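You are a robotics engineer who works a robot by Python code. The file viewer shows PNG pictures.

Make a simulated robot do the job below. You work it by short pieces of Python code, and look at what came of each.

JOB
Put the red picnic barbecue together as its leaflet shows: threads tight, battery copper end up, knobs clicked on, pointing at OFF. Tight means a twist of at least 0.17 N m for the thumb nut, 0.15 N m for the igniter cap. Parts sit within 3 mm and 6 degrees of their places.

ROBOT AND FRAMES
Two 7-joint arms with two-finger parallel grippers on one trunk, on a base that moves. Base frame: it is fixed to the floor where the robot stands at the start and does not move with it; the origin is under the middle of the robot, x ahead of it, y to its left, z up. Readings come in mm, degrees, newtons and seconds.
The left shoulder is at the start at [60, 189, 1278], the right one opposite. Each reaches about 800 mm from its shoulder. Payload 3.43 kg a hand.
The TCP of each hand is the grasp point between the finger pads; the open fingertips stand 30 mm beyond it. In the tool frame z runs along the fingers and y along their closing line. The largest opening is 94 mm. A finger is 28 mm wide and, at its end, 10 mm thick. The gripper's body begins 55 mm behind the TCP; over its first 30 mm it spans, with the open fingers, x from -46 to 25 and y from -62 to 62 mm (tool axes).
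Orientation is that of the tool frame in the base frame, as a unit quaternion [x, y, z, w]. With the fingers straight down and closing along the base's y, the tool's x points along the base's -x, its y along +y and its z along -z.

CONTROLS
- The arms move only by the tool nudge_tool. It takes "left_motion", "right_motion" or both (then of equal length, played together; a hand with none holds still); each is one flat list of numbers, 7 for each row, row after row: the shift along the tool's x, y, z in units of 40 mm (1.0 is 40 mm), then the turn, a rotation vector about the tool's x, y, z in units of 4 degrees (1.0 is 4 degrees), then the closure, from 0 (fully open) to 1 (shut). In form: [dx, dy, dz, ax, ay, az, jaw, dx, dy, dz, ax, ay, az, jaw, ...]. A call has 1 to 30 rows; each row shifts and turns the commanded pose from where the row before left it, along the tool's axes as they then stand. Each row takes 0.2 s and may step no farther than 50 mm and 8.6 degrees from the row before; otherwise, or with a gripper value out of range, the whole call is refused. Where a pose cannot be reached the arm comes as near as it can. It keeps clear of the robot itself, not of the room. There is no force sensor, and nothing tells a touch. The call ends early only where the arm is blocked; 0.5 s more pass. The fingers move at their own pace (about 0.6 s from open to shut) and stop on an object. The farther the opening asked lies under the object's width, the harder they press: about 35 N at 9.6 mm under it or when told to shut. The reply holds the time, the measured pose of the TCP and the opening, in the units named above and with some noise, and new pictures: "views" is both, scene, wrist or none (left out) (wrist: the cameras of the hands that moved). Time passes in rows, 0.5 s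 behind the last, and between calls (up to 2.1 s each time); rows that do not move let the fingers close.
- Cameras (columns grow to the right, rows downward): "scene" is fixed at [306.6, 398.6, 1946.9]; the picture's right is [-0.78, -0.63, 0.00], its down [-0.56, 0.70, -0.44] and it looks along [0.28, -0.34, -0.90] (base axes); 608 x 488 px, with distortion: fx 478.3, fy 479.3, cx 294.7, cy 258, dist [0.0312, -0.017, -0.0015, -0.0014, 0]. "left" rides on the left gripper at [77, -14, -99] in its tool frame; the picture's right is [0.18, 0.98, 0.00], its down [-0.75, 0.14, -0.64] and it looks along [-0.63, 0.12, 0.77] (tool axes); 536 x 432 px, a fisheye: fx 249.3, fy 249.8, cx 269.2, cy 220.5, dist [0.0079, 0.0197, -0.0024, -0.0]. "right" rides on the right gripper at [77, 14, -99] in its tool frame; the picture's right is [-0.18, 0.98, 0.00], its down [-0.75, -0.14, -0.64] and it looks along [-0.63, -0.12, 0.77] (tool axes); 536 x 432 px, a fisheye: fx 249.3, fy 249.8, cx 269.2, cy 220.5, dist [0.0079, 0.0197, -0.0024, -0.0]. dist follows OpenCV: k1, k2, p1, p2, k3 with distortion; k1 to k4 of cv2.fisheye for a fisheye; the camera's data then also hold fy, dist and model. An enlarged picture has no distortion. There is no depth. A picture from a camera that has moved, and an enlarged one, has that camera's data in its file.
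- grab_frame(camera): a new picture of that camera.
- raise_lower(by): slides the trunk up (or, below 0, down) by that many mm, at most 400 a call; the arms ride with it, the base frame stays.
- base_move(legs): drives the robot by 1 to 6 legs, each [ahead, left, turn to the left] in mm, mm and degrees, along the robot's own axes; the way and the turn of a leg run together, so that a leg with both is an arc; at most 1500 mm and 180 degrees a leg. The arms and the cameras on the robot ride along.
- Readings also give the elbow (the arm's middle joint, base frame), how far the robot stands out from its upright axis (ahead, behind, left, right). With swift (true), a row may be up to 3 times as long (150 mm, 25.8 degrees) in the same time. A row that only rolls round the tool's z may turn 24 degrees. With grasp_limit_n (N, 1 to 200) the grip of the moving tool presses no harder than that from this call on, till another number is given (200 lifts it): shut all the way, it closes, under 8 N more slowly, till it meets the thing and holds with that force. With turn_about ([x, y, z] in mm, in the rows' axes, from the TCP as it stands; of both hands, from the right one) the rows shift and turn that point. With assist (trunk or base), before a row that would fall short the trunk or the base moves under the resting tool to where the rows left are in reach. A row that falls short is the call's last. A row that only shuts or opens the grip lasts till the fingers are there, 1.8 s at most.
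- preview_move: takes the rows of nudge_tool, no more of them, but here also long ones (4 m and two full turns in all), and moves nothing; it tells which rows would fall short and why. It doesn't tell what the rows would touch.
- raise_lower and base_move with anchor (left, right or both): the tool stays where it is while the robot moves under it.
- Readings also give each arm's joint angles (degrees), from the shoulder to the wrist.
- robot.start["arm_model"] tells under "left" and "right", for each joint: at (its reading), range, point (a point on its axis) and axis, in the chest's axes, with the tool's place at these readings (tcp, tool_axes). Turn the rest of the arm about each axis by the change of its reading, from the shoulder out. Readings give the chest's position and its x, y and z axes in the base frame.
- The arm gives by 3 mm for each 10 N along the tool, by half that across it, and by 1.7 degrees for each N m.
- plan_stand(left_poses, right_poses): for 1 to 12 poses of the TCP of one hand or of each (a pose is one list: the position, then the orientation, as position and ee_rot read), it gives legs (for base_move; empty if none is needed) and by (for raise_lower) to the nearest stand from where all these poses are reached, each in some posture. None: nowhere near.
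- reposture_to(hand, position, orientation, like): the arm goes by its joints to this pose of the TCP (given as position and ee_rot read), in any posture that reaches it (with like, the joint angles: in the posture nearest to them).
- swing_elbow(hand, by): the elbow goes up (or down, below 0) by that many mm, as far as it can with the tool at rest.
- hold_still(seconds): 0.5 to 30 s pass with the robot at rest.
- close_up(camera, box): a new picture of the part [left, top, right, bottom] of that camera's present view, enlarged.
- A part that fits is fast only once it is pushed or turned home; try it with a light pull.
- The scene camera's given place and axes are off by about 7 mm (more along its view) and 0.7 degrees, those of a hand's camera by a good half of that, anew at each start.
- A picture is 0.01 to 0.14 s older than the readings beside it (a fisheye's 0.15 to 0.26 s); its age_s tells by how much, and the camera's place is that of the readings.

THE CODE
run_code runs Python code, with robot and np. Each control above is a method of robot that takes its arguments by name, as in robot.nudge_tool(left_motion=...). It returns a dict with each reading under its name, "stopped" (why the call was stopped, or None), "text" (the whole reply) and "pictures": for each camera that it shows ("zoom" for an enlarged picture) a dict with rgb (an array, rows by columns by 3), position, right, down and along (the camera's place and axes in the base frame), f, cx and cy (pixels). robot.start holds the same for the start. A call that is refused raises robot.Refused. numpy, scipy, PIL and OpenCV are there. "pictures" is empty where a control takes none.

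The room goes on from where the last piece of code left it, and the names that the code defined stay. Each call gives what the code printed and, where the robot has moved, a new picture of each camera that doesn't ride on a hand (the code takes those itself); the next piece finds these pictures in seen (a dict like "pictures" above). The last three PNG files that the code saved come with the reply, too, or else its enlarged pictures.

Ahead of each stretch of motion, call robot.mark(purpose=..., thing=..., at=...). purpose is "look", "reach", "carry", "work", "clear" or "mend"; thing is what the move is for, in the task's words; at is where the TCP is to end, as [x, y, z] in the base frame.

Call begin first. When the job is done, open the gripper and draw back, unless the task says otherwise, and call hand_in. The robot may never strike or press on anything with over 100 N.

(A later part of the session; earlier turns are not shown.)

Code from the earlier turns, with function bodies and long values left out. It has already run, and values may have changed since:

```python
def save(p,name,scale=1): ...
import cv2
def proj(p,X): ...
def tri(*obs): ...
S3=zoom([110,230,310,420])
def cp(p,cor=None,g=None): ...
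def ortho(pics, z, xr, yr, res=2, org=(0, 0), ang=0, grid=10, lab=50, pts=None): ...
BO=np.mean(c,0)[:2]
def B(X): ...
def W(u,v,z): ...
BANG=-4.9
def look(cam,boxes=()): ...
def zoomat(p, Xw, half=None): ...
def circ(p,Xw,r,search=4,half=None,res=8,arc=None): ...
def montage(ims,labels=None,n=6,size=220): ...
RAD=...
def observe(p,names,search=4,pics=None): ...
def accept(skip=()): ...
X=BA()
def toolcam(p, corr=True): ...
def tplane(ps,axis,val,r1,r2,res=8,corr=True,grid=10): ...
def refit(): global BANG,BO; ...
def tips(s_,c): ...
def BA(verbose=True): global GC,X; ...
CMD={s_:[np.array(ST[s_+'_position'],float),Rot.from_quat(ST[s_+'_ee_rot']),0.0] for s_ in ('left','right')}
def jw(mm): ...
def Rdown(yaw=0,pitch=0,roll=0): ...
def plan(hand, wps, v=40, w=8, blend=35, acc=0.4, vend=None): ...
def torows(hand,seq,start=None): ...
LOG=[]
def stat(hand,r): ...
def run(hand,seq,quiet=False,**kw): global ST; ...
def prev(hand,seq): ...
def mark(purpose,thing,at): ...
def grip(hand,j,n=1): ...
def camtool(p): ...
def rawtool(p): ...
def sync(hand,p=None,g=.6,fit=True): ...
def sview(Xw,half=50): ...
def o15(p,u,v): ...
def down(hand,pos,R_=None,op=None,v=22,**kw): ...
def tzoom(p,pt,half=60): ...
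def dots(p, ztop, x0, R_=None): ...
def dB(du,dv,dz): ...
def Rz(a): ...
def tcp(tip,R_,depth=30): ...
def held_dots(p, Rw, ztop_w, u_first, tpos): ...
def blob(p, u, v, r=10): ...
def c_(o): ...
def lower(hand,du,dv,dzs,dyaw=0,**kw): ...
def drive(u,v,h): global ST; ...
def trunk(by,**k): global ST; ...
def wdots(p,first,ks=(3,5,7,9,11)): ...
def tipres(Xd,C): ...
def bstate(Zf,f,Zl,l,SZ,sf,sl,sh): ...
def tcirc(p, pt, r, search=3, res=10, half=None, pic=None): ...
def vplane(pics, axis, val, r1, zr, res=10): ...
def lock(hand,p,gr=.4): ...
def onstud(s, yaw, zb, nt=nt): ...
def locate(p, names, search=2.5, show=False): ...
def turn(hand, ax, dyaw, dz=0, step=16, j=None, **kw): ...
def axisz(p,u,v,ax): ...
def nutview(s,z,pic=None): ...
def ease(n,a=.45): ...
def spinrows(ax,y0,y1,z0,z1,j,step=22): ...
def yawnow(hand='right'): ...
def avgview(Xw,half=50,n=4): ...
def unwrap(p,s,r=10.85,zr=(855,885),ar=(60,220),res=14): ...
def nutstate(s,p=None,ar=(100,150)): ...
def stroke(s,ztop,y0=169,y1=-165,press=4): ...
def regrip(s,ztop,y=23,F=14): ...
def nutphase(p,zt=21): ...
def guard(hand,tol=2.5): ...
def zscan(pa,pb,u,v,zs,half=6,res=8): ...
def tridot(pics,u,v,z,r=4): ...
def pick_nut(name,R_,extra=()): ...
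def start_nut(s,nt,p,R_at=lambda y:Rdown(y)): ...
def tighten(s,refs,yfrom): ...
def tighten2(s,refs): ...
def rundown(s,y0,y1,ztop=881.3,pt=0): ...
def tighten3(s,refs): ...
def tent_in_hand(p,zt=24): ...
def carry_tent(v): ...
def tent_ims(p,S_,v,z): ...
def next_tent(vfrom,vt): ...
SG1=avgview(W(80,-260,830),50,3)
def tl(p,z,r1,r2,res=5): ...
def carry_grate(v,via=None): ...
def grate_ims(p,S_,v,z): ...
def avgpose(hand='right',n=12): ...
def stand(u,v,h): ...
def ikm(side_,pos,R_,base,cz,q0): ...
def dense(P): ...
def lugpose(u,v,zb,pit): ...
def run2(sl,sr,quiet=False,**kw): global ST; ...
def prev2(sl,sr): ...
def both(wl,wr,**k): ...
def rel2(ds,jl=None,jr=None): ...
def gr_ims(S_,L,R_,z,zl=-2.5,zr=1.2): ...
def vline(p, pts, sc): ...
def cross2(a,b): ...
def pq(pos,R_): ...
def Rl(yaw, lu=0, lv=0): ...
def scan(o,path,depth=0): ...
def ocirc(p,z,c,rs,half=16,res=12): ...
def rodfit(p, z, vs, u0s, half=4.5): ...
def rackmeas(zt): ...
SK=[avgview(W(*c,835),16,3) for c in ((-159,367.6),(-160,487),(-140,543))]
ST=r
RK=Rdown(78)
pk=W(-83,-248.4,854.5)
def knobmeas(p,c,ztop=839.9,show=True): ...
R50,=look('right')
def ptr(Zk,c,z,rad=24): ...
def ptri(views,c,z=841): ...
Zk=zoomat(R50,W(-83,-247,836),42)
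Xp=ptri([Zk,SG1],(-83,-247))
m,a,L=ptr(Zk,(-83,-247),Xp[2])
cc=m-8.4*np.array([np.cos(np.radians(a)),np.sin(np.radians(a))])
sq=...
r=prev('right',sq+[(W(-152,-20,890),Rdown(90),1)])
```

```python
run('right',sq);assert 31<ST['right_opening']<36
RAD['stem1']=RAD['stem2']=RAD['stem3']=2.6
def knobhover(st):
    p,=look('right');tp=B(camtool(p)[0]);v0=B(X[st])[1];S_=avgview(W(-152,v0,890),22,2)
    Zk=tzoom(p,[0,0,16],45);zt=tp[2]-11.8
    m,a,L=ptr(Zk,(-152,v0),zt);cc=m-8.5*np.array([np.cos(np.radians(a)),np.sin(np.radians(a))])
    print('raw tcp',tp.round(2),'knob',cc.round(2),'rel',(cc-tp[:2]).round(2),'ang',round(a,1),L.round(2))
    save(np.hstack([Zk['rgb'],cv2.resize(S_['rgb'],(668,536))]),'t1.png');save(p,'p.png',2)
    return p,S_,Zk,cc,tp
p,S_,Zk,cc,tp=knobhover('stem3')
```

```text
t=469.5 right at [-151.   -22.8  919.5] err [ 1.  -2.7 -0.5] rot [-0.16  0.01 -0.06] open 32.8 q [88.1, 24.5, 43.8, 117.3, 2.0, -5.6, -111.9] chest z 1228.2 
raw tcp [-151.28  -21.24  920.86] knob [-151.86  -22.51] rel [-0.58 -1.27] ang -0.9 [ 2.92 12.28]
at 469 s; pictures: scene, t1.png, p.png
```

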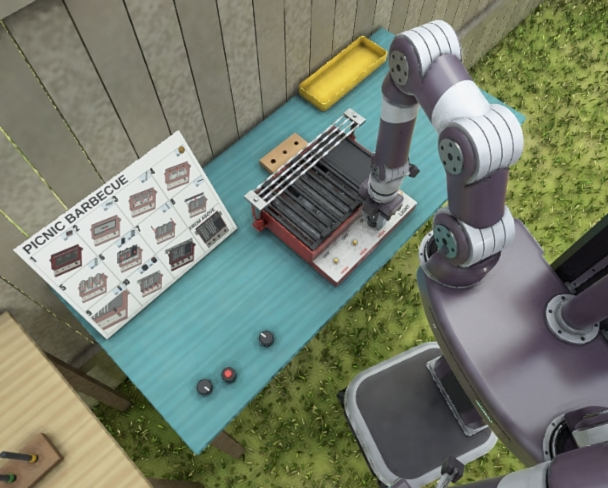

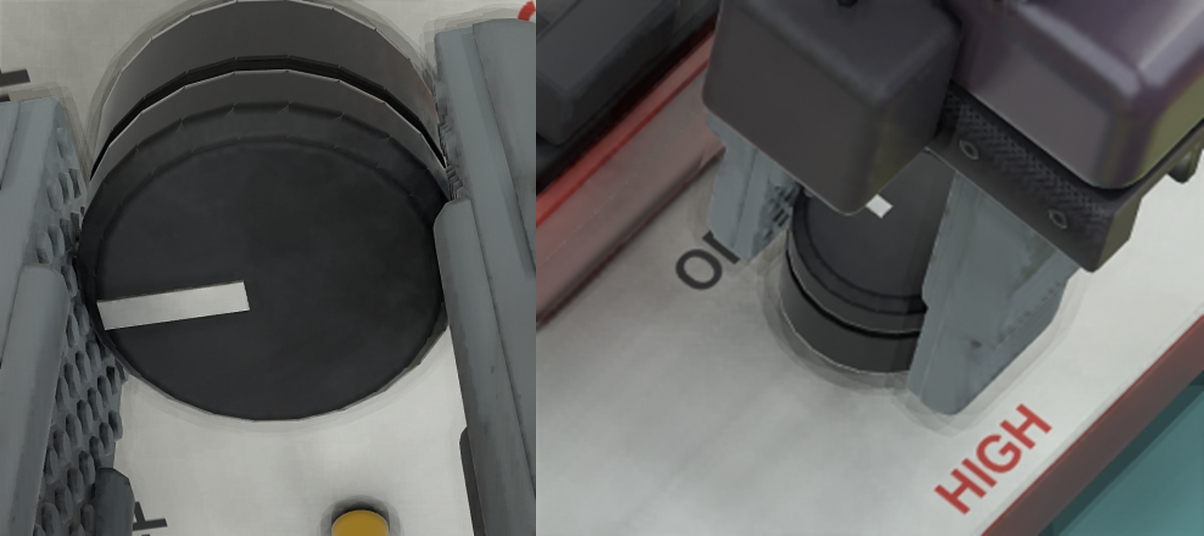

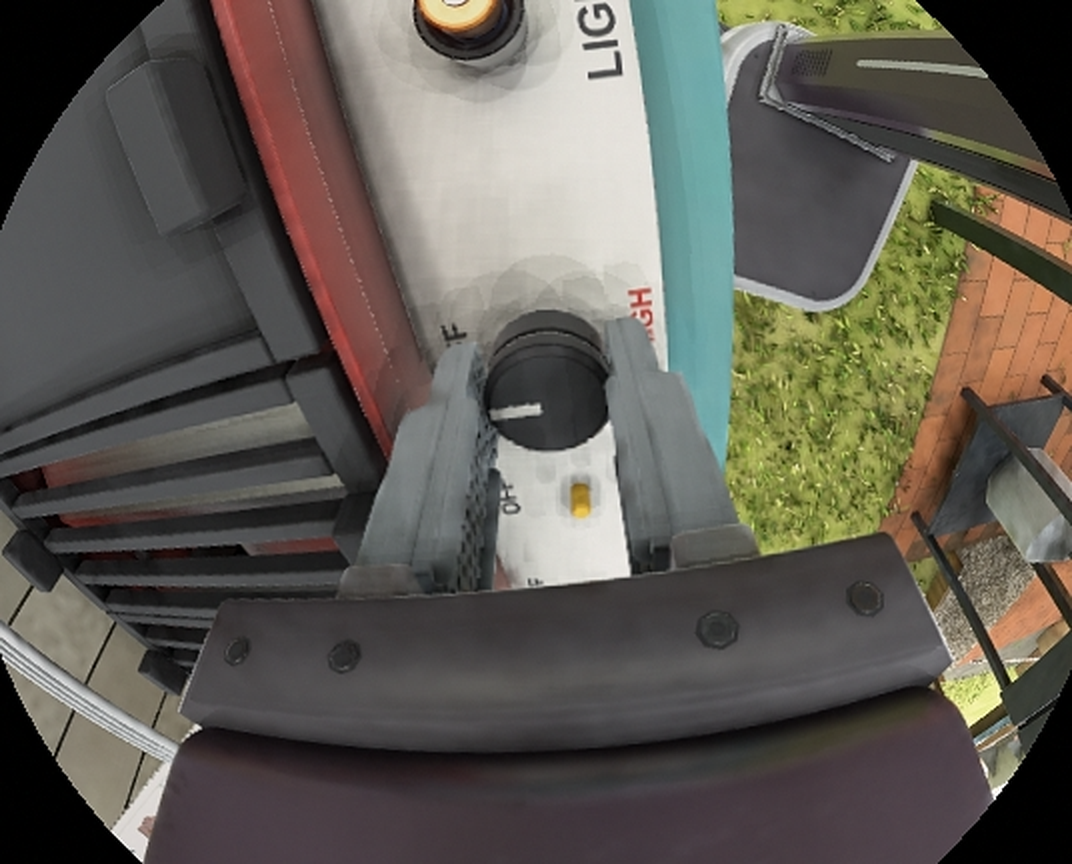

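```python
X['nub']=W(-152.3,-115.2,915.5);RAD['nub']=2.4;X['ignO']=W(-152,-114.9,899.3);RAD['ignO']=11
tp,tR=locate(p,['stem2','ignO'],3,True);tb=B(tp)
def kviews(p,S_,Zk,cc,zt):
    save(np.vstack([np.hstack([ocirc(q,round(zt,1),cc,[15],22,10),ocirc(q,round(zt-2,1),cc,[17],22,10),ocirc(q,round(zt-22,1),cc,[17],22,10)]) for q in (Zk,S_)]),'t0.png')
Zk=tzoom(p,[0,0,20],55)
m,a,L=ptr(Zk,(-152,-20),tb[2]-11.8);cc=m-8.2*np.array([np.cos(np.radians(a)),np.sin(np.radians(a))]);print(cc,a,L)
kviews(p,S_,Zk,cc,tb[2]-12.3)
```

```text
located [-151.17  -21.53  920.33] cmd [-152.   -20.1  920. ] res [0.03 0.03] ['r3.0', 'r11.0']
[-151.39187171  -22.85976118] -0.8483171872215239 [ 2.93481766 12.32083287]
at 469 s; pictures: loc.png, t0.png
```

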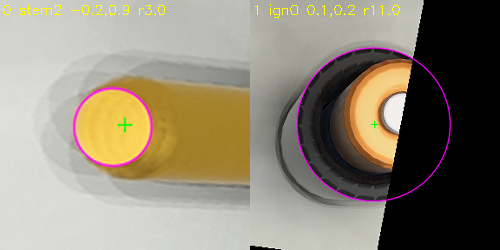

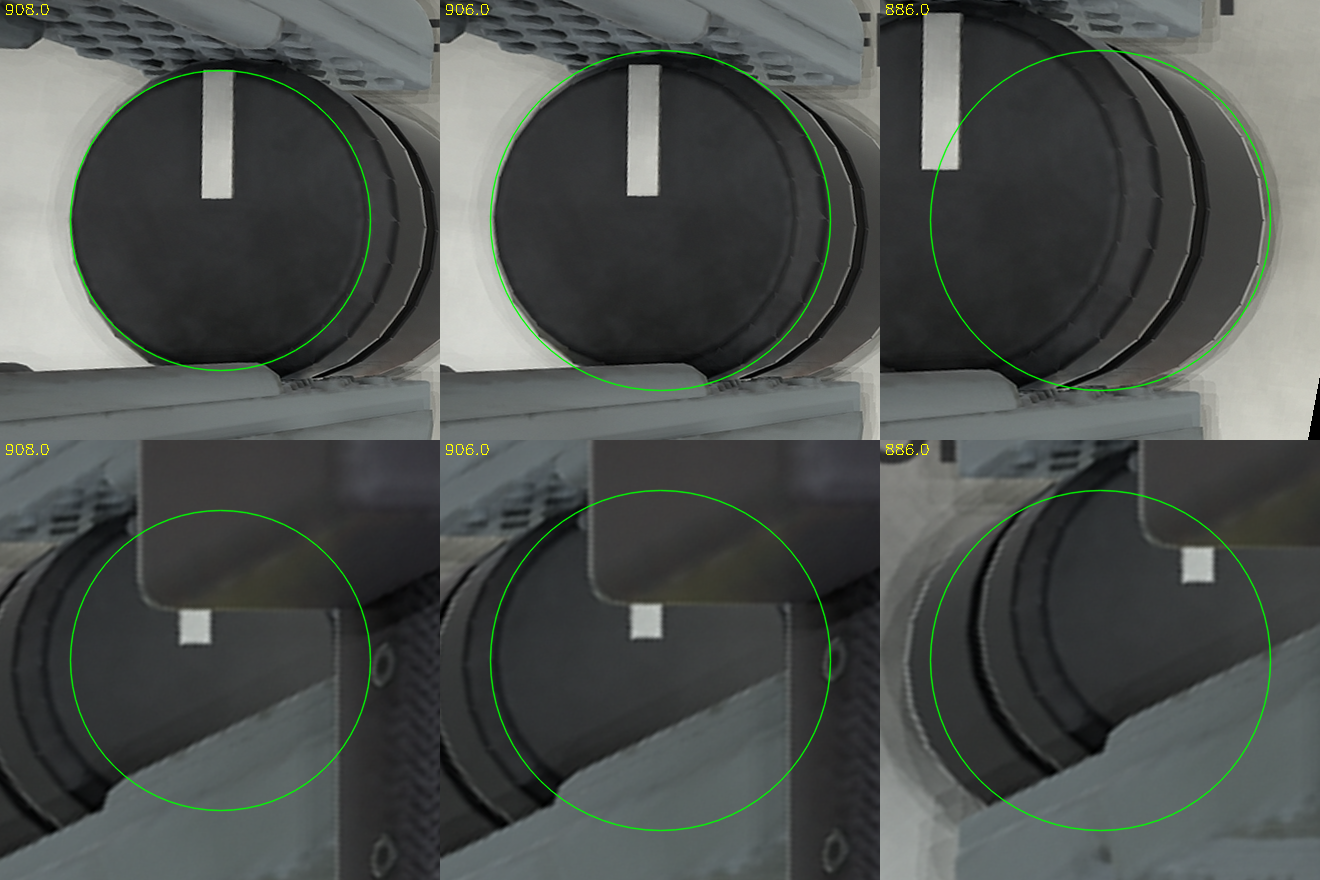

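```python
mark('work','knob',CMD['right'][0]+dB(-.9,1.25,-22))
p0,R0_,j=CMD['right'];R1_=Rz(.5)*R0_
run('right',[(p0+dB(-.9*f,1.25*f,-z),R1_,j) for f,z in ((.8,1),(1,3),(1,6),(1,9),(1,13),(1,17))])
def hz(st,marks):
    p,=look('right');tp,tR=locate(p,marks,3,True);return p,B(tp)
p,tb=hz('stem3',['stem2','ignO'])
S_=avgview(W(-152,-20,875),22,2);Zk=tzoom(p,[0,0,20],55)
save(np.hstack([Zk['rgb'],cv2.resize(S_['rgb'],(668,536))]),'t1.png')
```

```text
t=471.1 right at [-151.5  -20.6  901.6] err [ 1.4 -1.8 -1.4] rot [-0.25 -0.07 -0.07] open 33.0 q [88.0, 27.6, 45.5, 114.9, 0.6, -8.2, -110.9] chest z 1228.1 
located [-152.28  -19.69  903.06] cmd [-152.9   -18.85  903.  ] res [0.01 0.01] ['r3.0', 'r11.0']
at 471 s; pictures: scene, loc.png, t1.png
```

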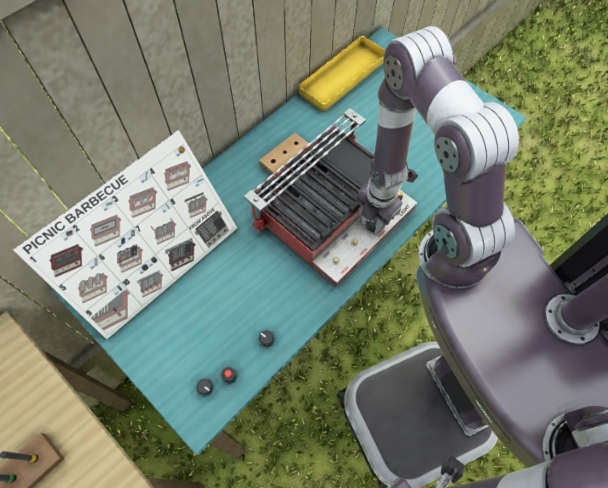

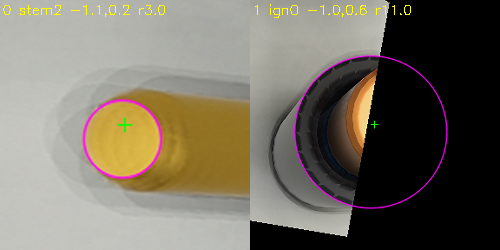

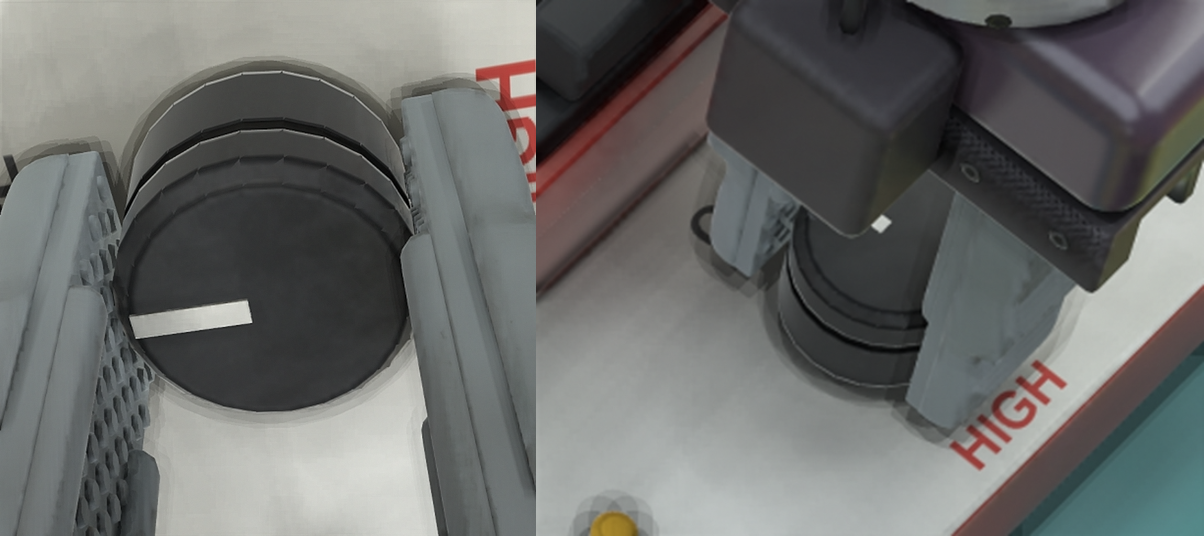

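```python
lower('right',0,0,[2,4,6,7.2,7.2])
p,tb=hz('stem3',['stem2','ignO'])
Zk2=tzoom(p,[0,0,20],55);m,a,L=ptr(Zk2,(-152,-20),tb[2]-14.1);print(m,a,L)
save(np.hstack([Zk['rgb'],Zk2['rgb']]),'t1.png')
```

```text
t=472.2 right at [-151.3  -19.3  901.6] err [ 1.6 -0.4  5.8] rot [-0.25 -0.07 -0.07] open 33.1 q [87.9, 28.2, 45.4, 114.4, 1.4, -8.2, -111.6] chest z 1225.8 
located [-152.    -19.7   902.03] cmd [-152.9   -18.85  895.8 ] res [0.03 0.01] ['r2.9', 'r10.8']
[-143.2986602   -19.23550606] 0.2923514390189641 [ 3.0473316  13.07699622]
at 472 s; pictures: scene, loc.png, t1.png
```

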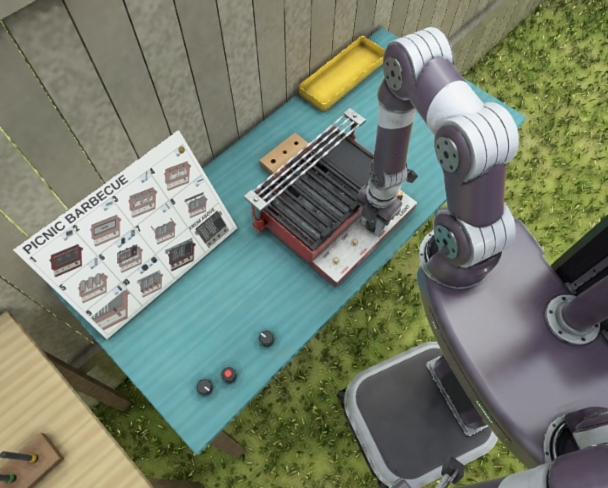

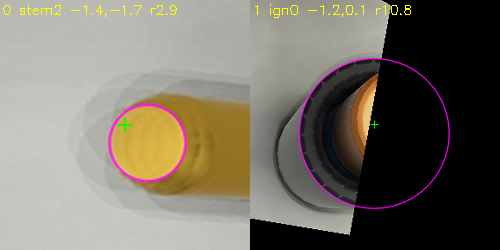

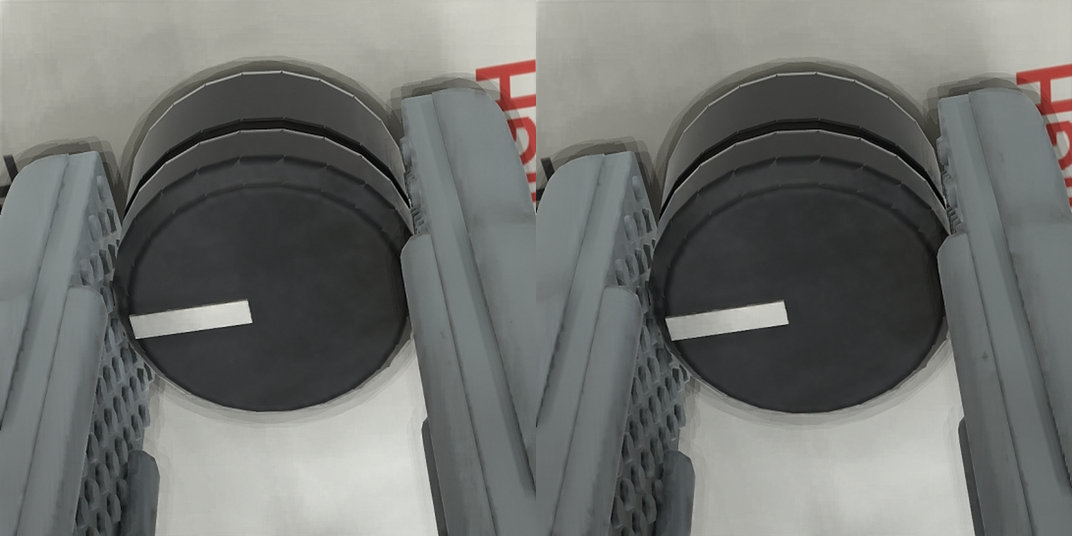

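```python
lower('right',0,0,[-4,-7,-9,-9])
p,tb=hz('stem3',['stem2','ignO'])
Zk3=tzoom(p,[0,0,20],55)
save(np.hstack([Zk2['rgb'],Zk3['rgb']]),'t1.png')
```

```text
t=473.2 right at [-151.3  -20.3  903.9] err [ 1.6 -1.5 -0.9] rot [-0.16  0.17 -0.07] open 32.7 q [87.9, 27.4, 45.2, 115.2, 1.5, -7.7, -111.8] chest z 1226.9 
located [-152.18  -19.78  903.54] cmd [-152.9   -18.85  904.8 ] res [0.03 0.03] ['r3.0', 'r11.1']
at 473 s; pictures: scene, loc.png, t1.png
```

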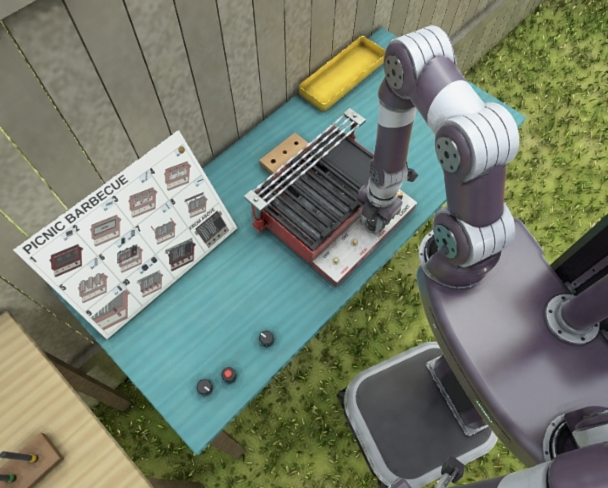

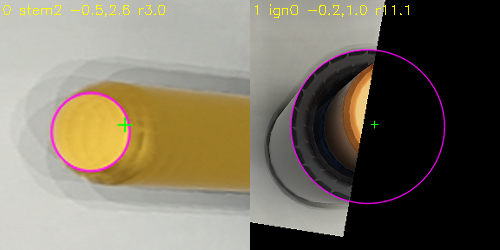

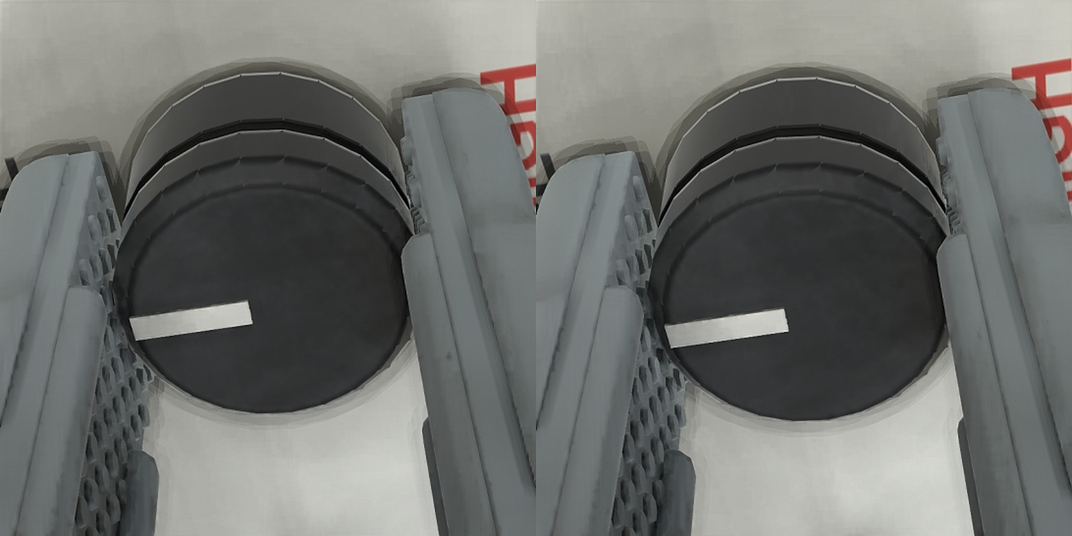

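```python
S2=avgview(W(-152,-20,875),22,3)
c=(-152.1,-20.1)
save(np.vstack([np.hstack([ocirc(q,z,c,[r_],22,10) for z,r_ in ((888.9,15),(866.7,17))]+[vplane([q],0,-152.1,(-36,8),(855,899),10)]) for q in (S_,S2)]),'t0.png')
for Z in (Zk,Zk2,Zk3):
    im=tplane([Z],2,14,(-10,10),(-20,5),20,grid=0).min(2);g=im[100:300].mean(0);print('pointer x',round(-10+np.mean(np.where(g>.5*(g.max()+np.median(g)))[0])/20,2))
```

```text
pointer x -0.15
pointer x -0.35
pointer x -1.32
at 473 s; pictures: t0.png
```

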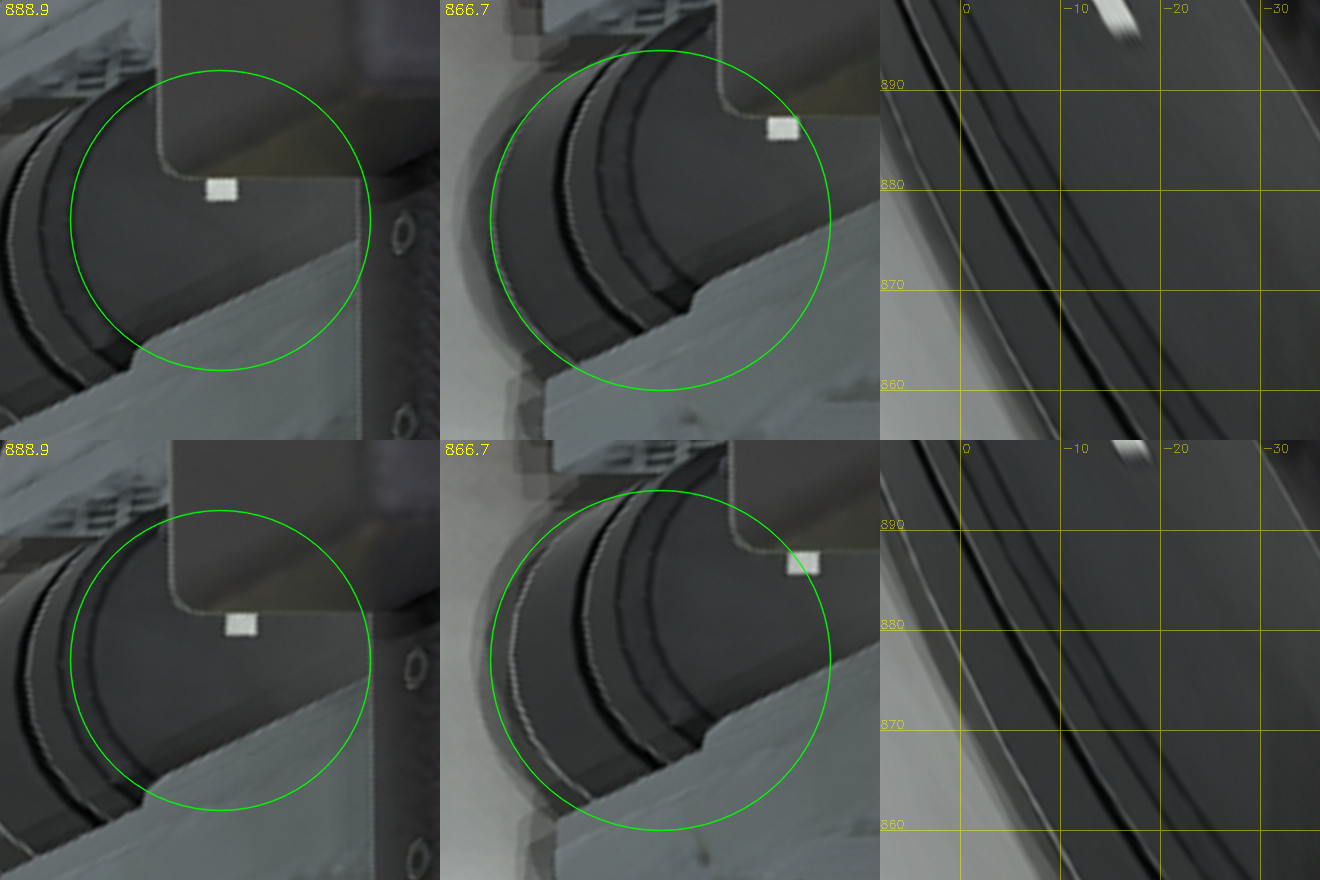

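```python
def kz(v0,ref=None):
    # height of the knob from the scene view: sideways place of its groove, against the stem's axis
    S__=avgview(W(-152,v0,875),22,2);im=ortho([S__],880,(-153.5,-146.5),(v0+8,v0+26),20,BO,BANG,grid=0).astype(float).mean(2)
    g=cv2.GaussianBlur(im[50:110].mean(0).reshape(1,-1),(9,1),2).ravel();i=np.argmin(g[60:-40])+60
    dv=26-(i+.5)/20;sl=(B(cp(S__)['position'])[1]-v0-17)/(cp(S__)['position'][2]-880)
    return round(880-(dv-16.3)/sl,2),S__
def slip(p):
    Z=tzoom(p,[0,0,20],55);im=tplane([Z],2,14,(-10,10),(-20,5),20,grid=0).min(2);g=im[100:300].mean(0)
    return round(-10+np.mean(np.where(g>.5*(g.max()+np.median(g)))[0])/20,2)
def state(v0,tag_=''):
    z,S__=kz(v0);p,=look('right');print(tag_,'groove z',z,'slip x',slip(p),'cmd z',round(CMD['right'][0][2],1),'read',ST['right_position'][2],round(camtool(p)[0][2],1),'open',ST['right_opening']);return S__
state(-20.1,'now')
mark('mend','knob',W(-152,-20,900))
lower('right',0,0,[-5,-11,-11],quiet=True);state(-20.1,'clear')
mark('work','knob',W(-152,-20,900))
lower('right',0,0,[4,9,13],quiet=True,grasp_limit_n=32);state(-20.1,'on')
lower('right',0,0,[3,6,8],quiet=True);Sa=state(-20.1,'20N')
lower('right',0,0,[2.5,4.8],quiet=True);Sb=state(-20.1,'35N')
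lower('right',0,0,[-5,-9],quiet=True);Sc=state(-20.1,'eased')
save(np.hstack([ocirc(q,866.7,(-152.1,-20.1),[17],22,10) for q in (Sa,Sb,Sc)]),'t0.png')
```

```text
now groove z 882.14 slip x -1.32 cmd z 904.8 read 903.9 904.6 open 32.7
clear groove z 891.92 slip x -1.32 cmd z 915.8 read 914.6 915.6 open 32.7
on groove z 880.62 slip x -1.32 cmd z 902.8 read 903.8 904.6 open 32.6
20N groove z 878.43 slip x -1.32 cmd z 894.8 read 901.0 900.6 open 32.6
35N groove z 878.43 slip x -1.32 cmd z 890.0 read 900.9 899.0 open 32.6
eased groove z 878.43 slip x -1.38 cmd z 899.0 read 900.9 899.0 open 32.6
at 477 s; pictures: scene, t0.png
```

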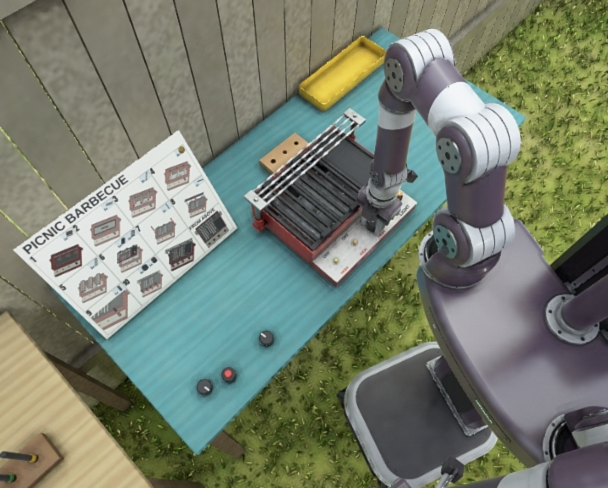

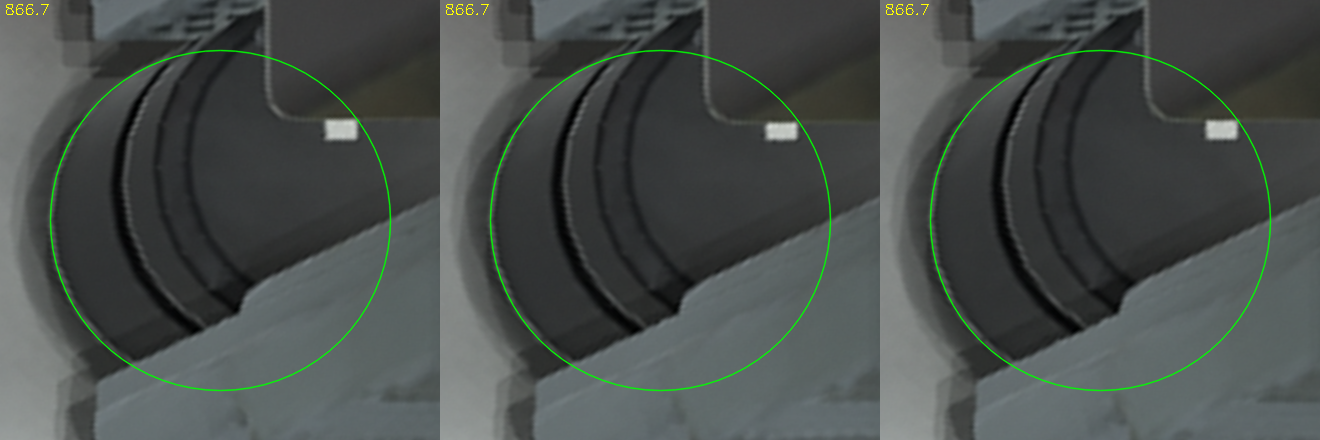

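```python
lower('right',0,0,[-2,-3.6],quiet=True);Sd=state(-20.1,'pull 6N')
save(np.hstack([ocirc(q,866.7,(-152.1,-20.1),[17],22,10) for q in (Sc,Sd)]),'t0.png')
```

```text
pull 6N groove z 879.67 slip x -1.38 cmd z 902.6 read 900.8 901.6 open 32.6
at 478 s; pictures: scene, t0.png
```

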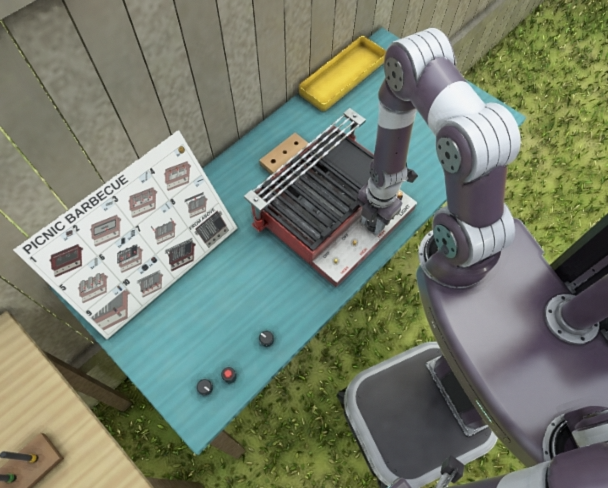

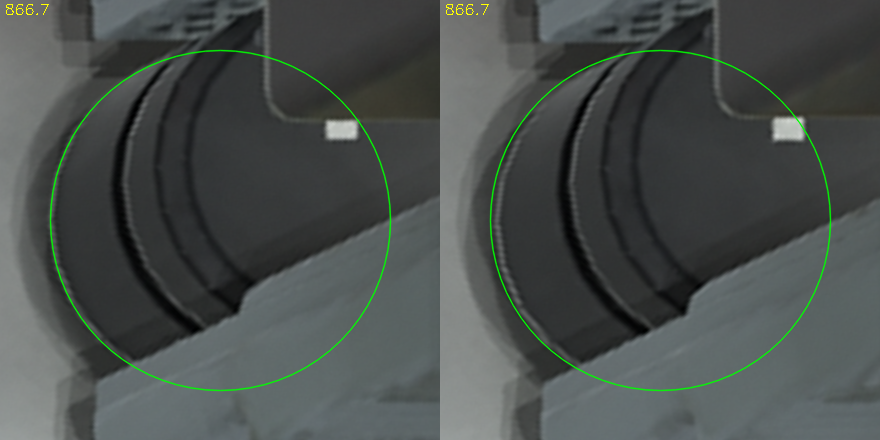

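```python
mark('mend','knob',W(-152,-20,935))
lower('right',0,0,[-8,-22,-33,-36],quiet=True)
mark('work','knob',W(-152,-20,900))
lower('right',0,0,[8,17,22,27,33,38,44,49,51.5,51.5],quiet=True);Sb=state(-20.1,'45N')
lower('right',0,0,[-6,-11,-14,-15.7],quiet=True);Sd=state(-20.1,'pull 6N')
save(np.hstack([ocirc(q,866.7,(-152.1,-20.1),[17],22,10) for q in (Sb,Sd)]),'t0.png')
```

```text
45N groove z 878.43 slip x -2.12 cmd z 887.1 read 898.6 898.0 open 32.8
pull 6N groove z 882.61 slip x -3.6 cmd z 902.8 read 901.7 902.1 open 32.5
at 483 s; pictures: scene, t0.png
```

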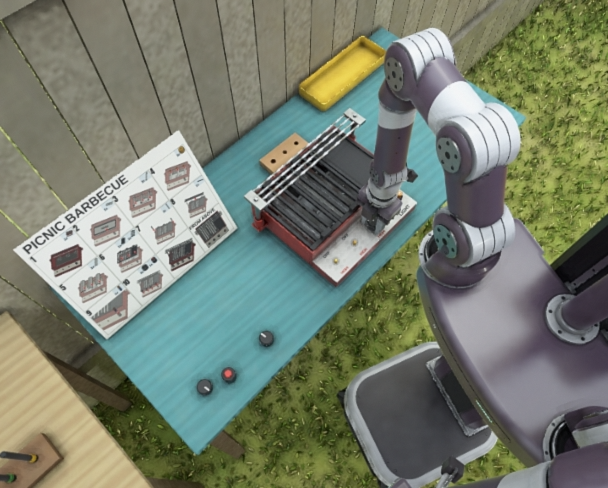

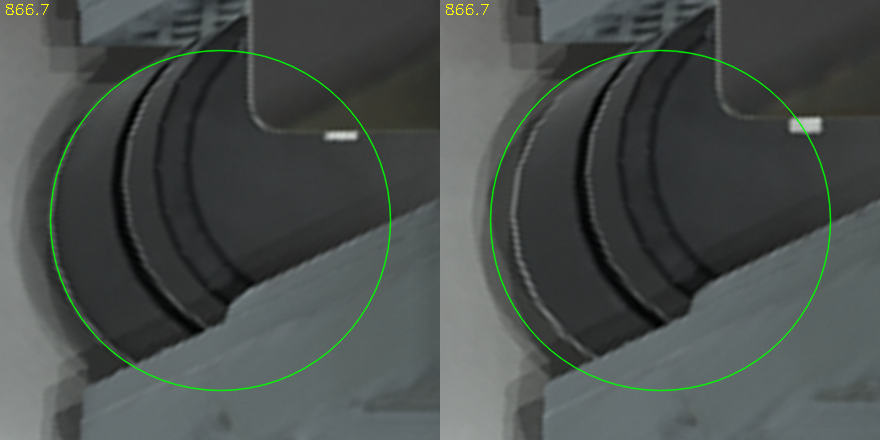

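```python
mark('mend','knob',W(-152,-20,932))
lower('right',0,0,[-8,-20,-29,-32],quiet=True)
mark('work','knob',W(-152,-20,898))
lower('right',0,0,[8,17,23,29,34,38,41.5,43.5],quiet=True);Sb=state(-20.1,'23N')
lower('right',0,0,[-4,-6],quiet=True);Sc=state(-20.1,'eased')
print(CMD['right'][0][2])
```

```text
23N groove z 878.34 slip x -3.62 cmd z 891.3 read 897.3 896.5 open 32.5
eased groove z 878.43 slip x -3.62 cmd z 897.3 read 897.3 896.5 open 32.5
897.3000000000001
at 486 s; pictures: scene, 1289_zoom.png, 1290_zoom.png, 1292_zoom.png
```

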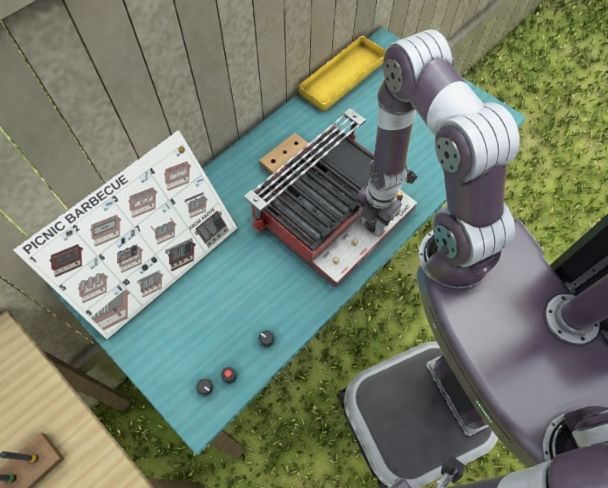

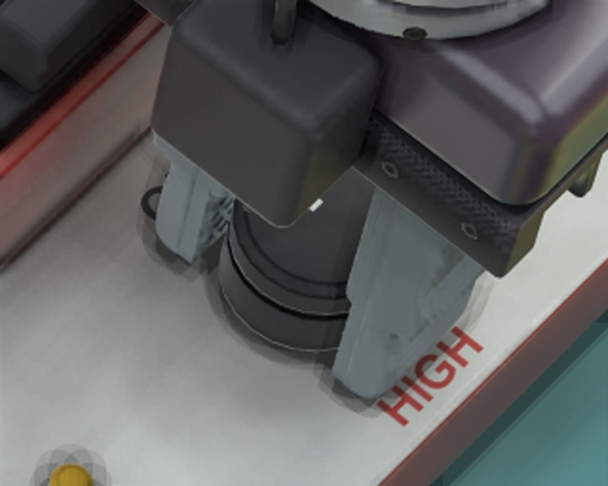

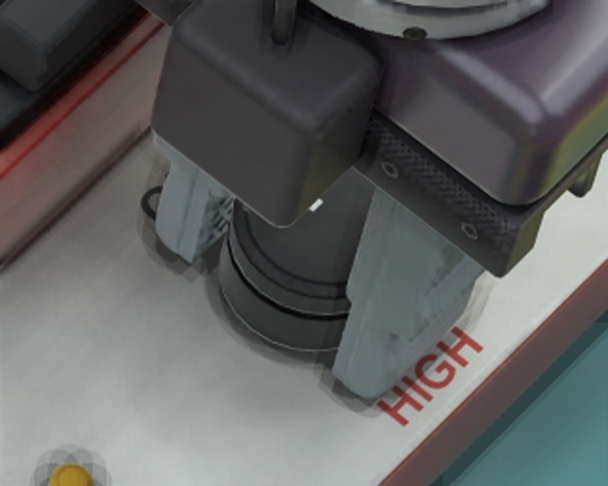

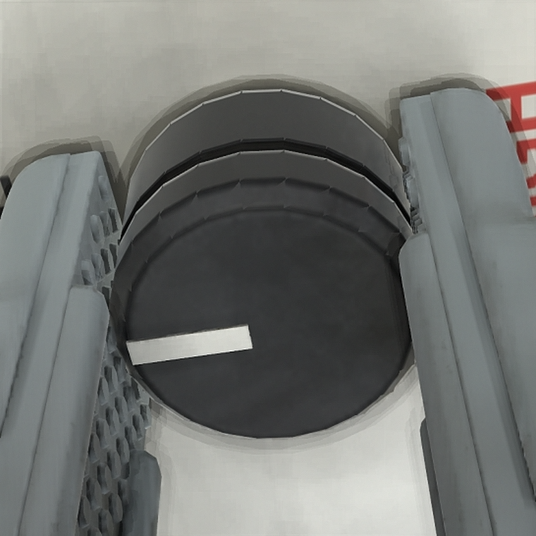

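```python
lower('right',0,0,[-1.8],quiet=True);Sd=state(-20.1,'pull 2N')
lower('right',0,0,[-.8],quiet=True);Se=state(-20.1,'pull 4N')
save(np.hstack([ocirc(q,866.7,(-152.1,-20.1),[17],22,10) for q in (Sc,Sd,Se)]),'t0.png')
```

```text
pull 2N groove z 878.43 slip x -3.62 cmd z 899.1 read 897.3 896.6 open 32.5
pull 4N groove z 878.43 slip x -3.62 cmd z 899.9 read 897.3 896.5 open 32.5
at 487 s; pictures: scene, t0.png
```

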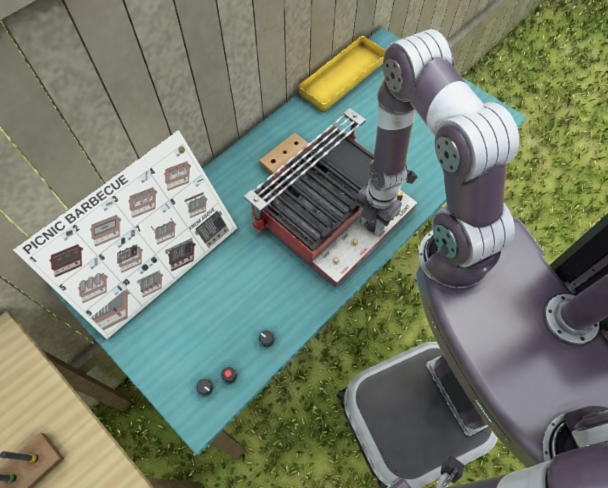

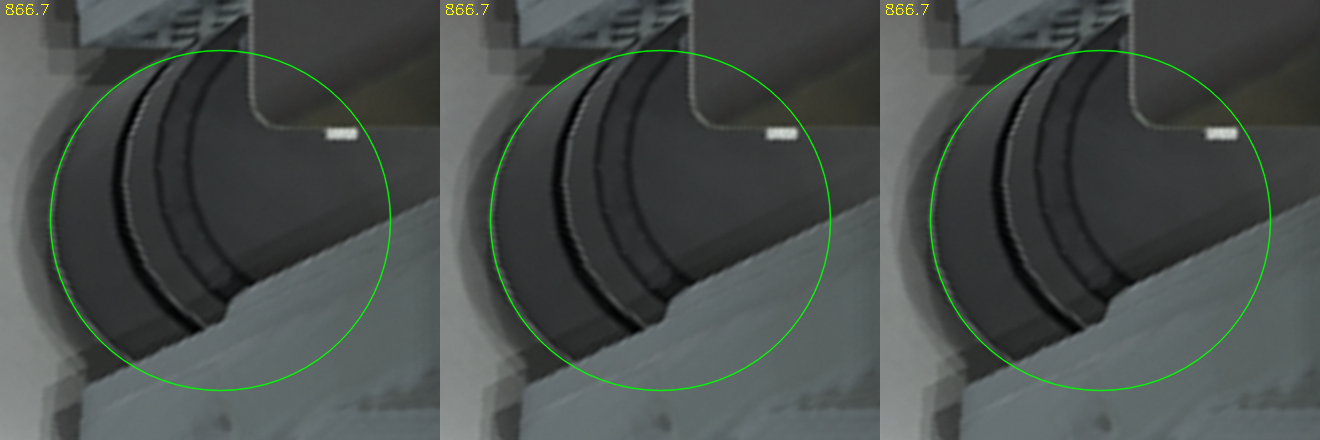

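```python
lower('right',0,0,[-.8],quiet=True);Sf=state(-20.1,'pull 7N')
print([(r['chest position'][2],r['right_joint angles'][1:4]) for h,c,r in LOG[-6:]])
```

```text
pull 7N groove z 881.28 slip x -3.62 cmd z 900.7 read 900.2 900.5 open 32.5
[(1227.2, [20.5, 44.4, 118.5]), (1227.2, [27.5, 47.7, 112.6]), (1226.2, [27.2, 47.7, 112.9]), (1226.4, [27.2, 47.7, 112.9]), (1226.4, [27.2, 47.7, 112.9]), (1226.6, [26.9, 47.4, 113.2])]
at 488 s; pictures: scene, 1306_zoom.png, 1307_zoom.png, 1309_zoom.png
```

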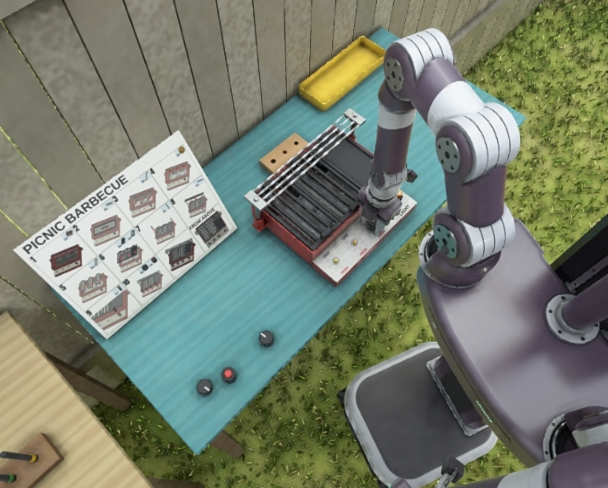

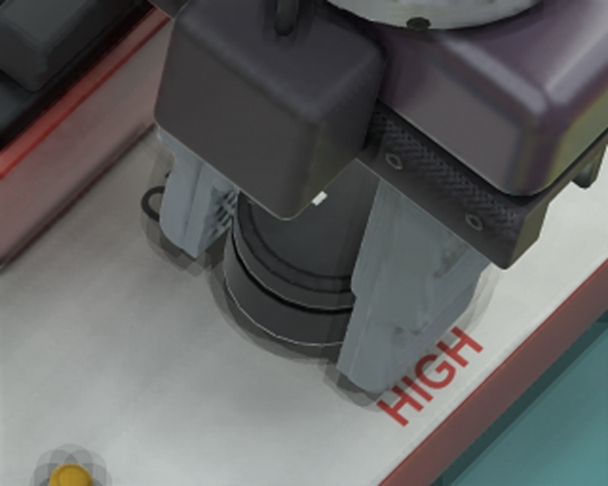

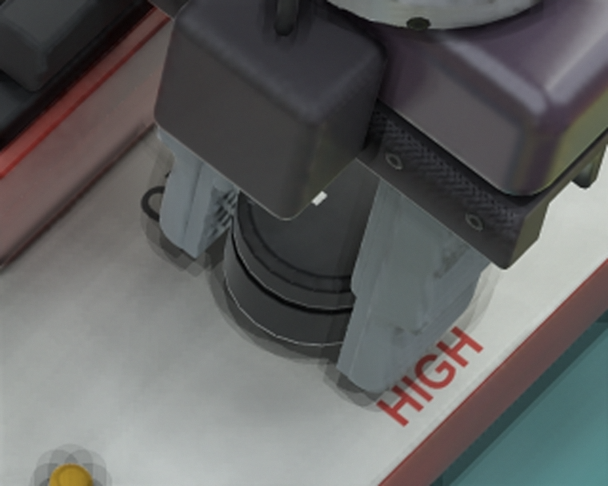

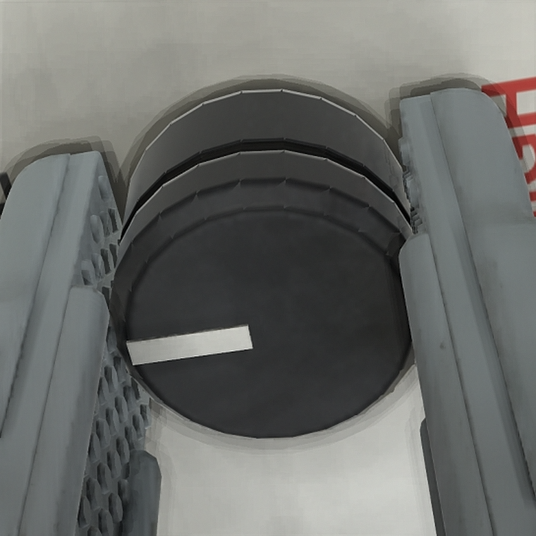

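```python
mark('mend','knob',W(-152,-20,932))
lower('right',0,0,[-8,-20,-30,-34],quiet=True)
mark('work','knob',W(-152,-20,898))
lower('right',0,0,[8,17,23,29,34,38,41.5,43.4],quiet=True);Sb=state(-20.1,'23N')
lower('right',0,0,[-4,-6.5,-7.8,-8.4],quiet=True);Sc=state(-20.1,'pull 4N')
save(np.hstack([ocirc(q,866.7,(-152.1,-20.1),[17],22,10) for q in (Sb,Sc)]),'t0.png')
```

```text
23N groove z 878.34 slip x -3.62 cmd z 891.3 read 897.2 898.2 open 32.5
pull 4N groove z 878.43 slip x -3.62 cmd z 899.7 read 897.2 898.6 open 32.5
at 492 s; pictures: scene, t0.png
```

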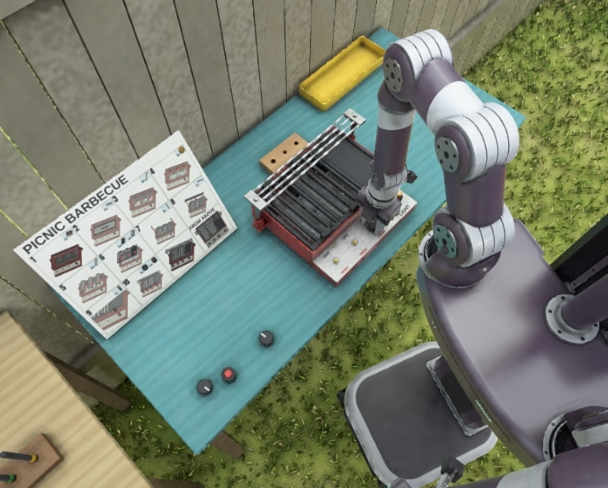

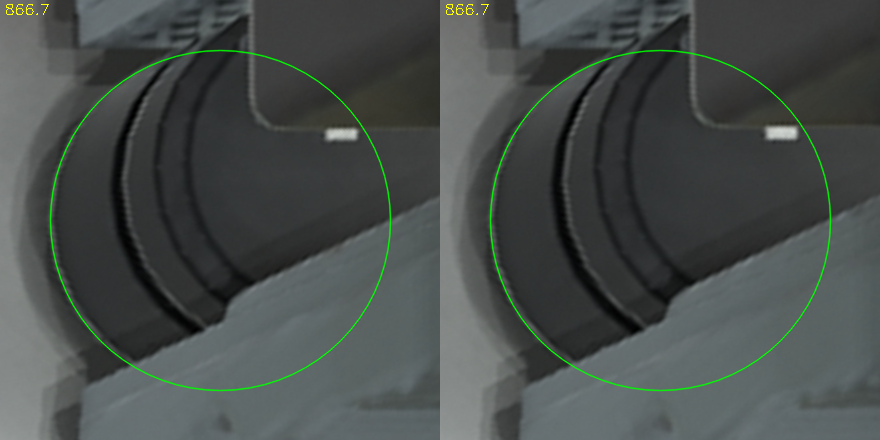

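```python
def let_go(back=1.9,op=42):
    p0,R0_,j=CMD['right'];q=p0-[0,0,back]
    run('right',[(q,R0_,j),(q,R0_,j)],quiet=True);run('right',grip('right',jw(op)),grasp_limit_n=200,quiet=True)
mark('clear','knob',W(-165,20,950))
let_go()
pk=W(-159.3,367.8,855);RK=Rdown(96.2)
mark('reach','knob',pk)
p0=CMD['right'][0]
sq=plan('right',[(p0+[0,0,42],None,None),(W(-172,60,952),None,None),(W(-165,290,935),RK,jw(46)),(pk+[0,0,55],None,None),(pk+[0,0,30],None,None)],blend=[12,25,30,12],v=42,vend=.25)
print(np.array([B(s[0]) for s in sq]).round(0))
r=prev('right',sq+[(pk,RK,1)]);assert 'every row is in reach' in r['text']
run('right',sq)
def kpick(c):
    p,=look('right');tp=B(camtool(p)[0]);Zk=zoomat(p,W(c[0],c[1],836),42);m,a,L=ptr(Zk,c,843.0);cc=m-8.5*np.array([np.cos(np.radians(a)),np.sin(np.radians(a))])
    print('raw tcp',tp.round(2),'knob',cc.round(2),'ang',round(a,2),L.round(2))
    save(np.hstack([ocirc(Zk,843,cc,[15],22,10),ocirc(Zk,820.7,cc,[17],22,10)]),'t0.png');save(p,'p.png',2);return p,cc,a
R51,cc,a=kpick((-159.3,367.8))
z_,S3=kz(-20.1);print('knob3 groove',z_,ptr(S3,(-152.1,-20.1),889));save(S3,'t1.png',1.3)
```

```text
[[-153.  -19.  913.]
 [-155.  -11.  941.]
 [-164.   26.  947.]
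 [-171.   64.  951.]
 [-171.  103.  949.]
 [-170.  142.  946.]
 [-168.  181.  943.]
 [-167.  219.  940.]
 [-166.  258.  937.]
 [-164.  296.  932.]
 [-162.  333.  921.]
 [-160.  361.  912.]
 [-159.  368.  895.]
 [-159.  368.  885.]]
15 rows: every row is in reach
t=497.2 right at [-157.7  366.2  883. ] err [ 1.6 -1.6 -2. ] rot [-0.16 -0.33  0.06] open 46.1 q [12.7, 47.3, 28.6, 91.6, -1.1, 12.4, -39.7] chest z 1232.6 
raw tcp [-158.97  367.62  883.03] knob [-157.28  367.17] ang 6.19 [ 3.01 12.84]
Traceback (most recent call last):
  File "code192", line 18, in <module>
    z_,S3=kz(-20.1);print('knob3 groove',z_,ptr(S3,(-152.1,-20.1),889));save(S3,'t1.png',1.3)
                                            ~~~^^^^^^^^^^^^^^^^^^^^^^^
  File "code177", line 12, in ptr
    sc,mu,d,L=best;return np.array(c[:2])+mu,np.degrees(np.arctan2(d[1],d[0])),L
    ^^^^^^^^^
TypeError: cannot unpack non-iterable NoneType object
at 497 s; pictures: scene, t0.png, p.png
```

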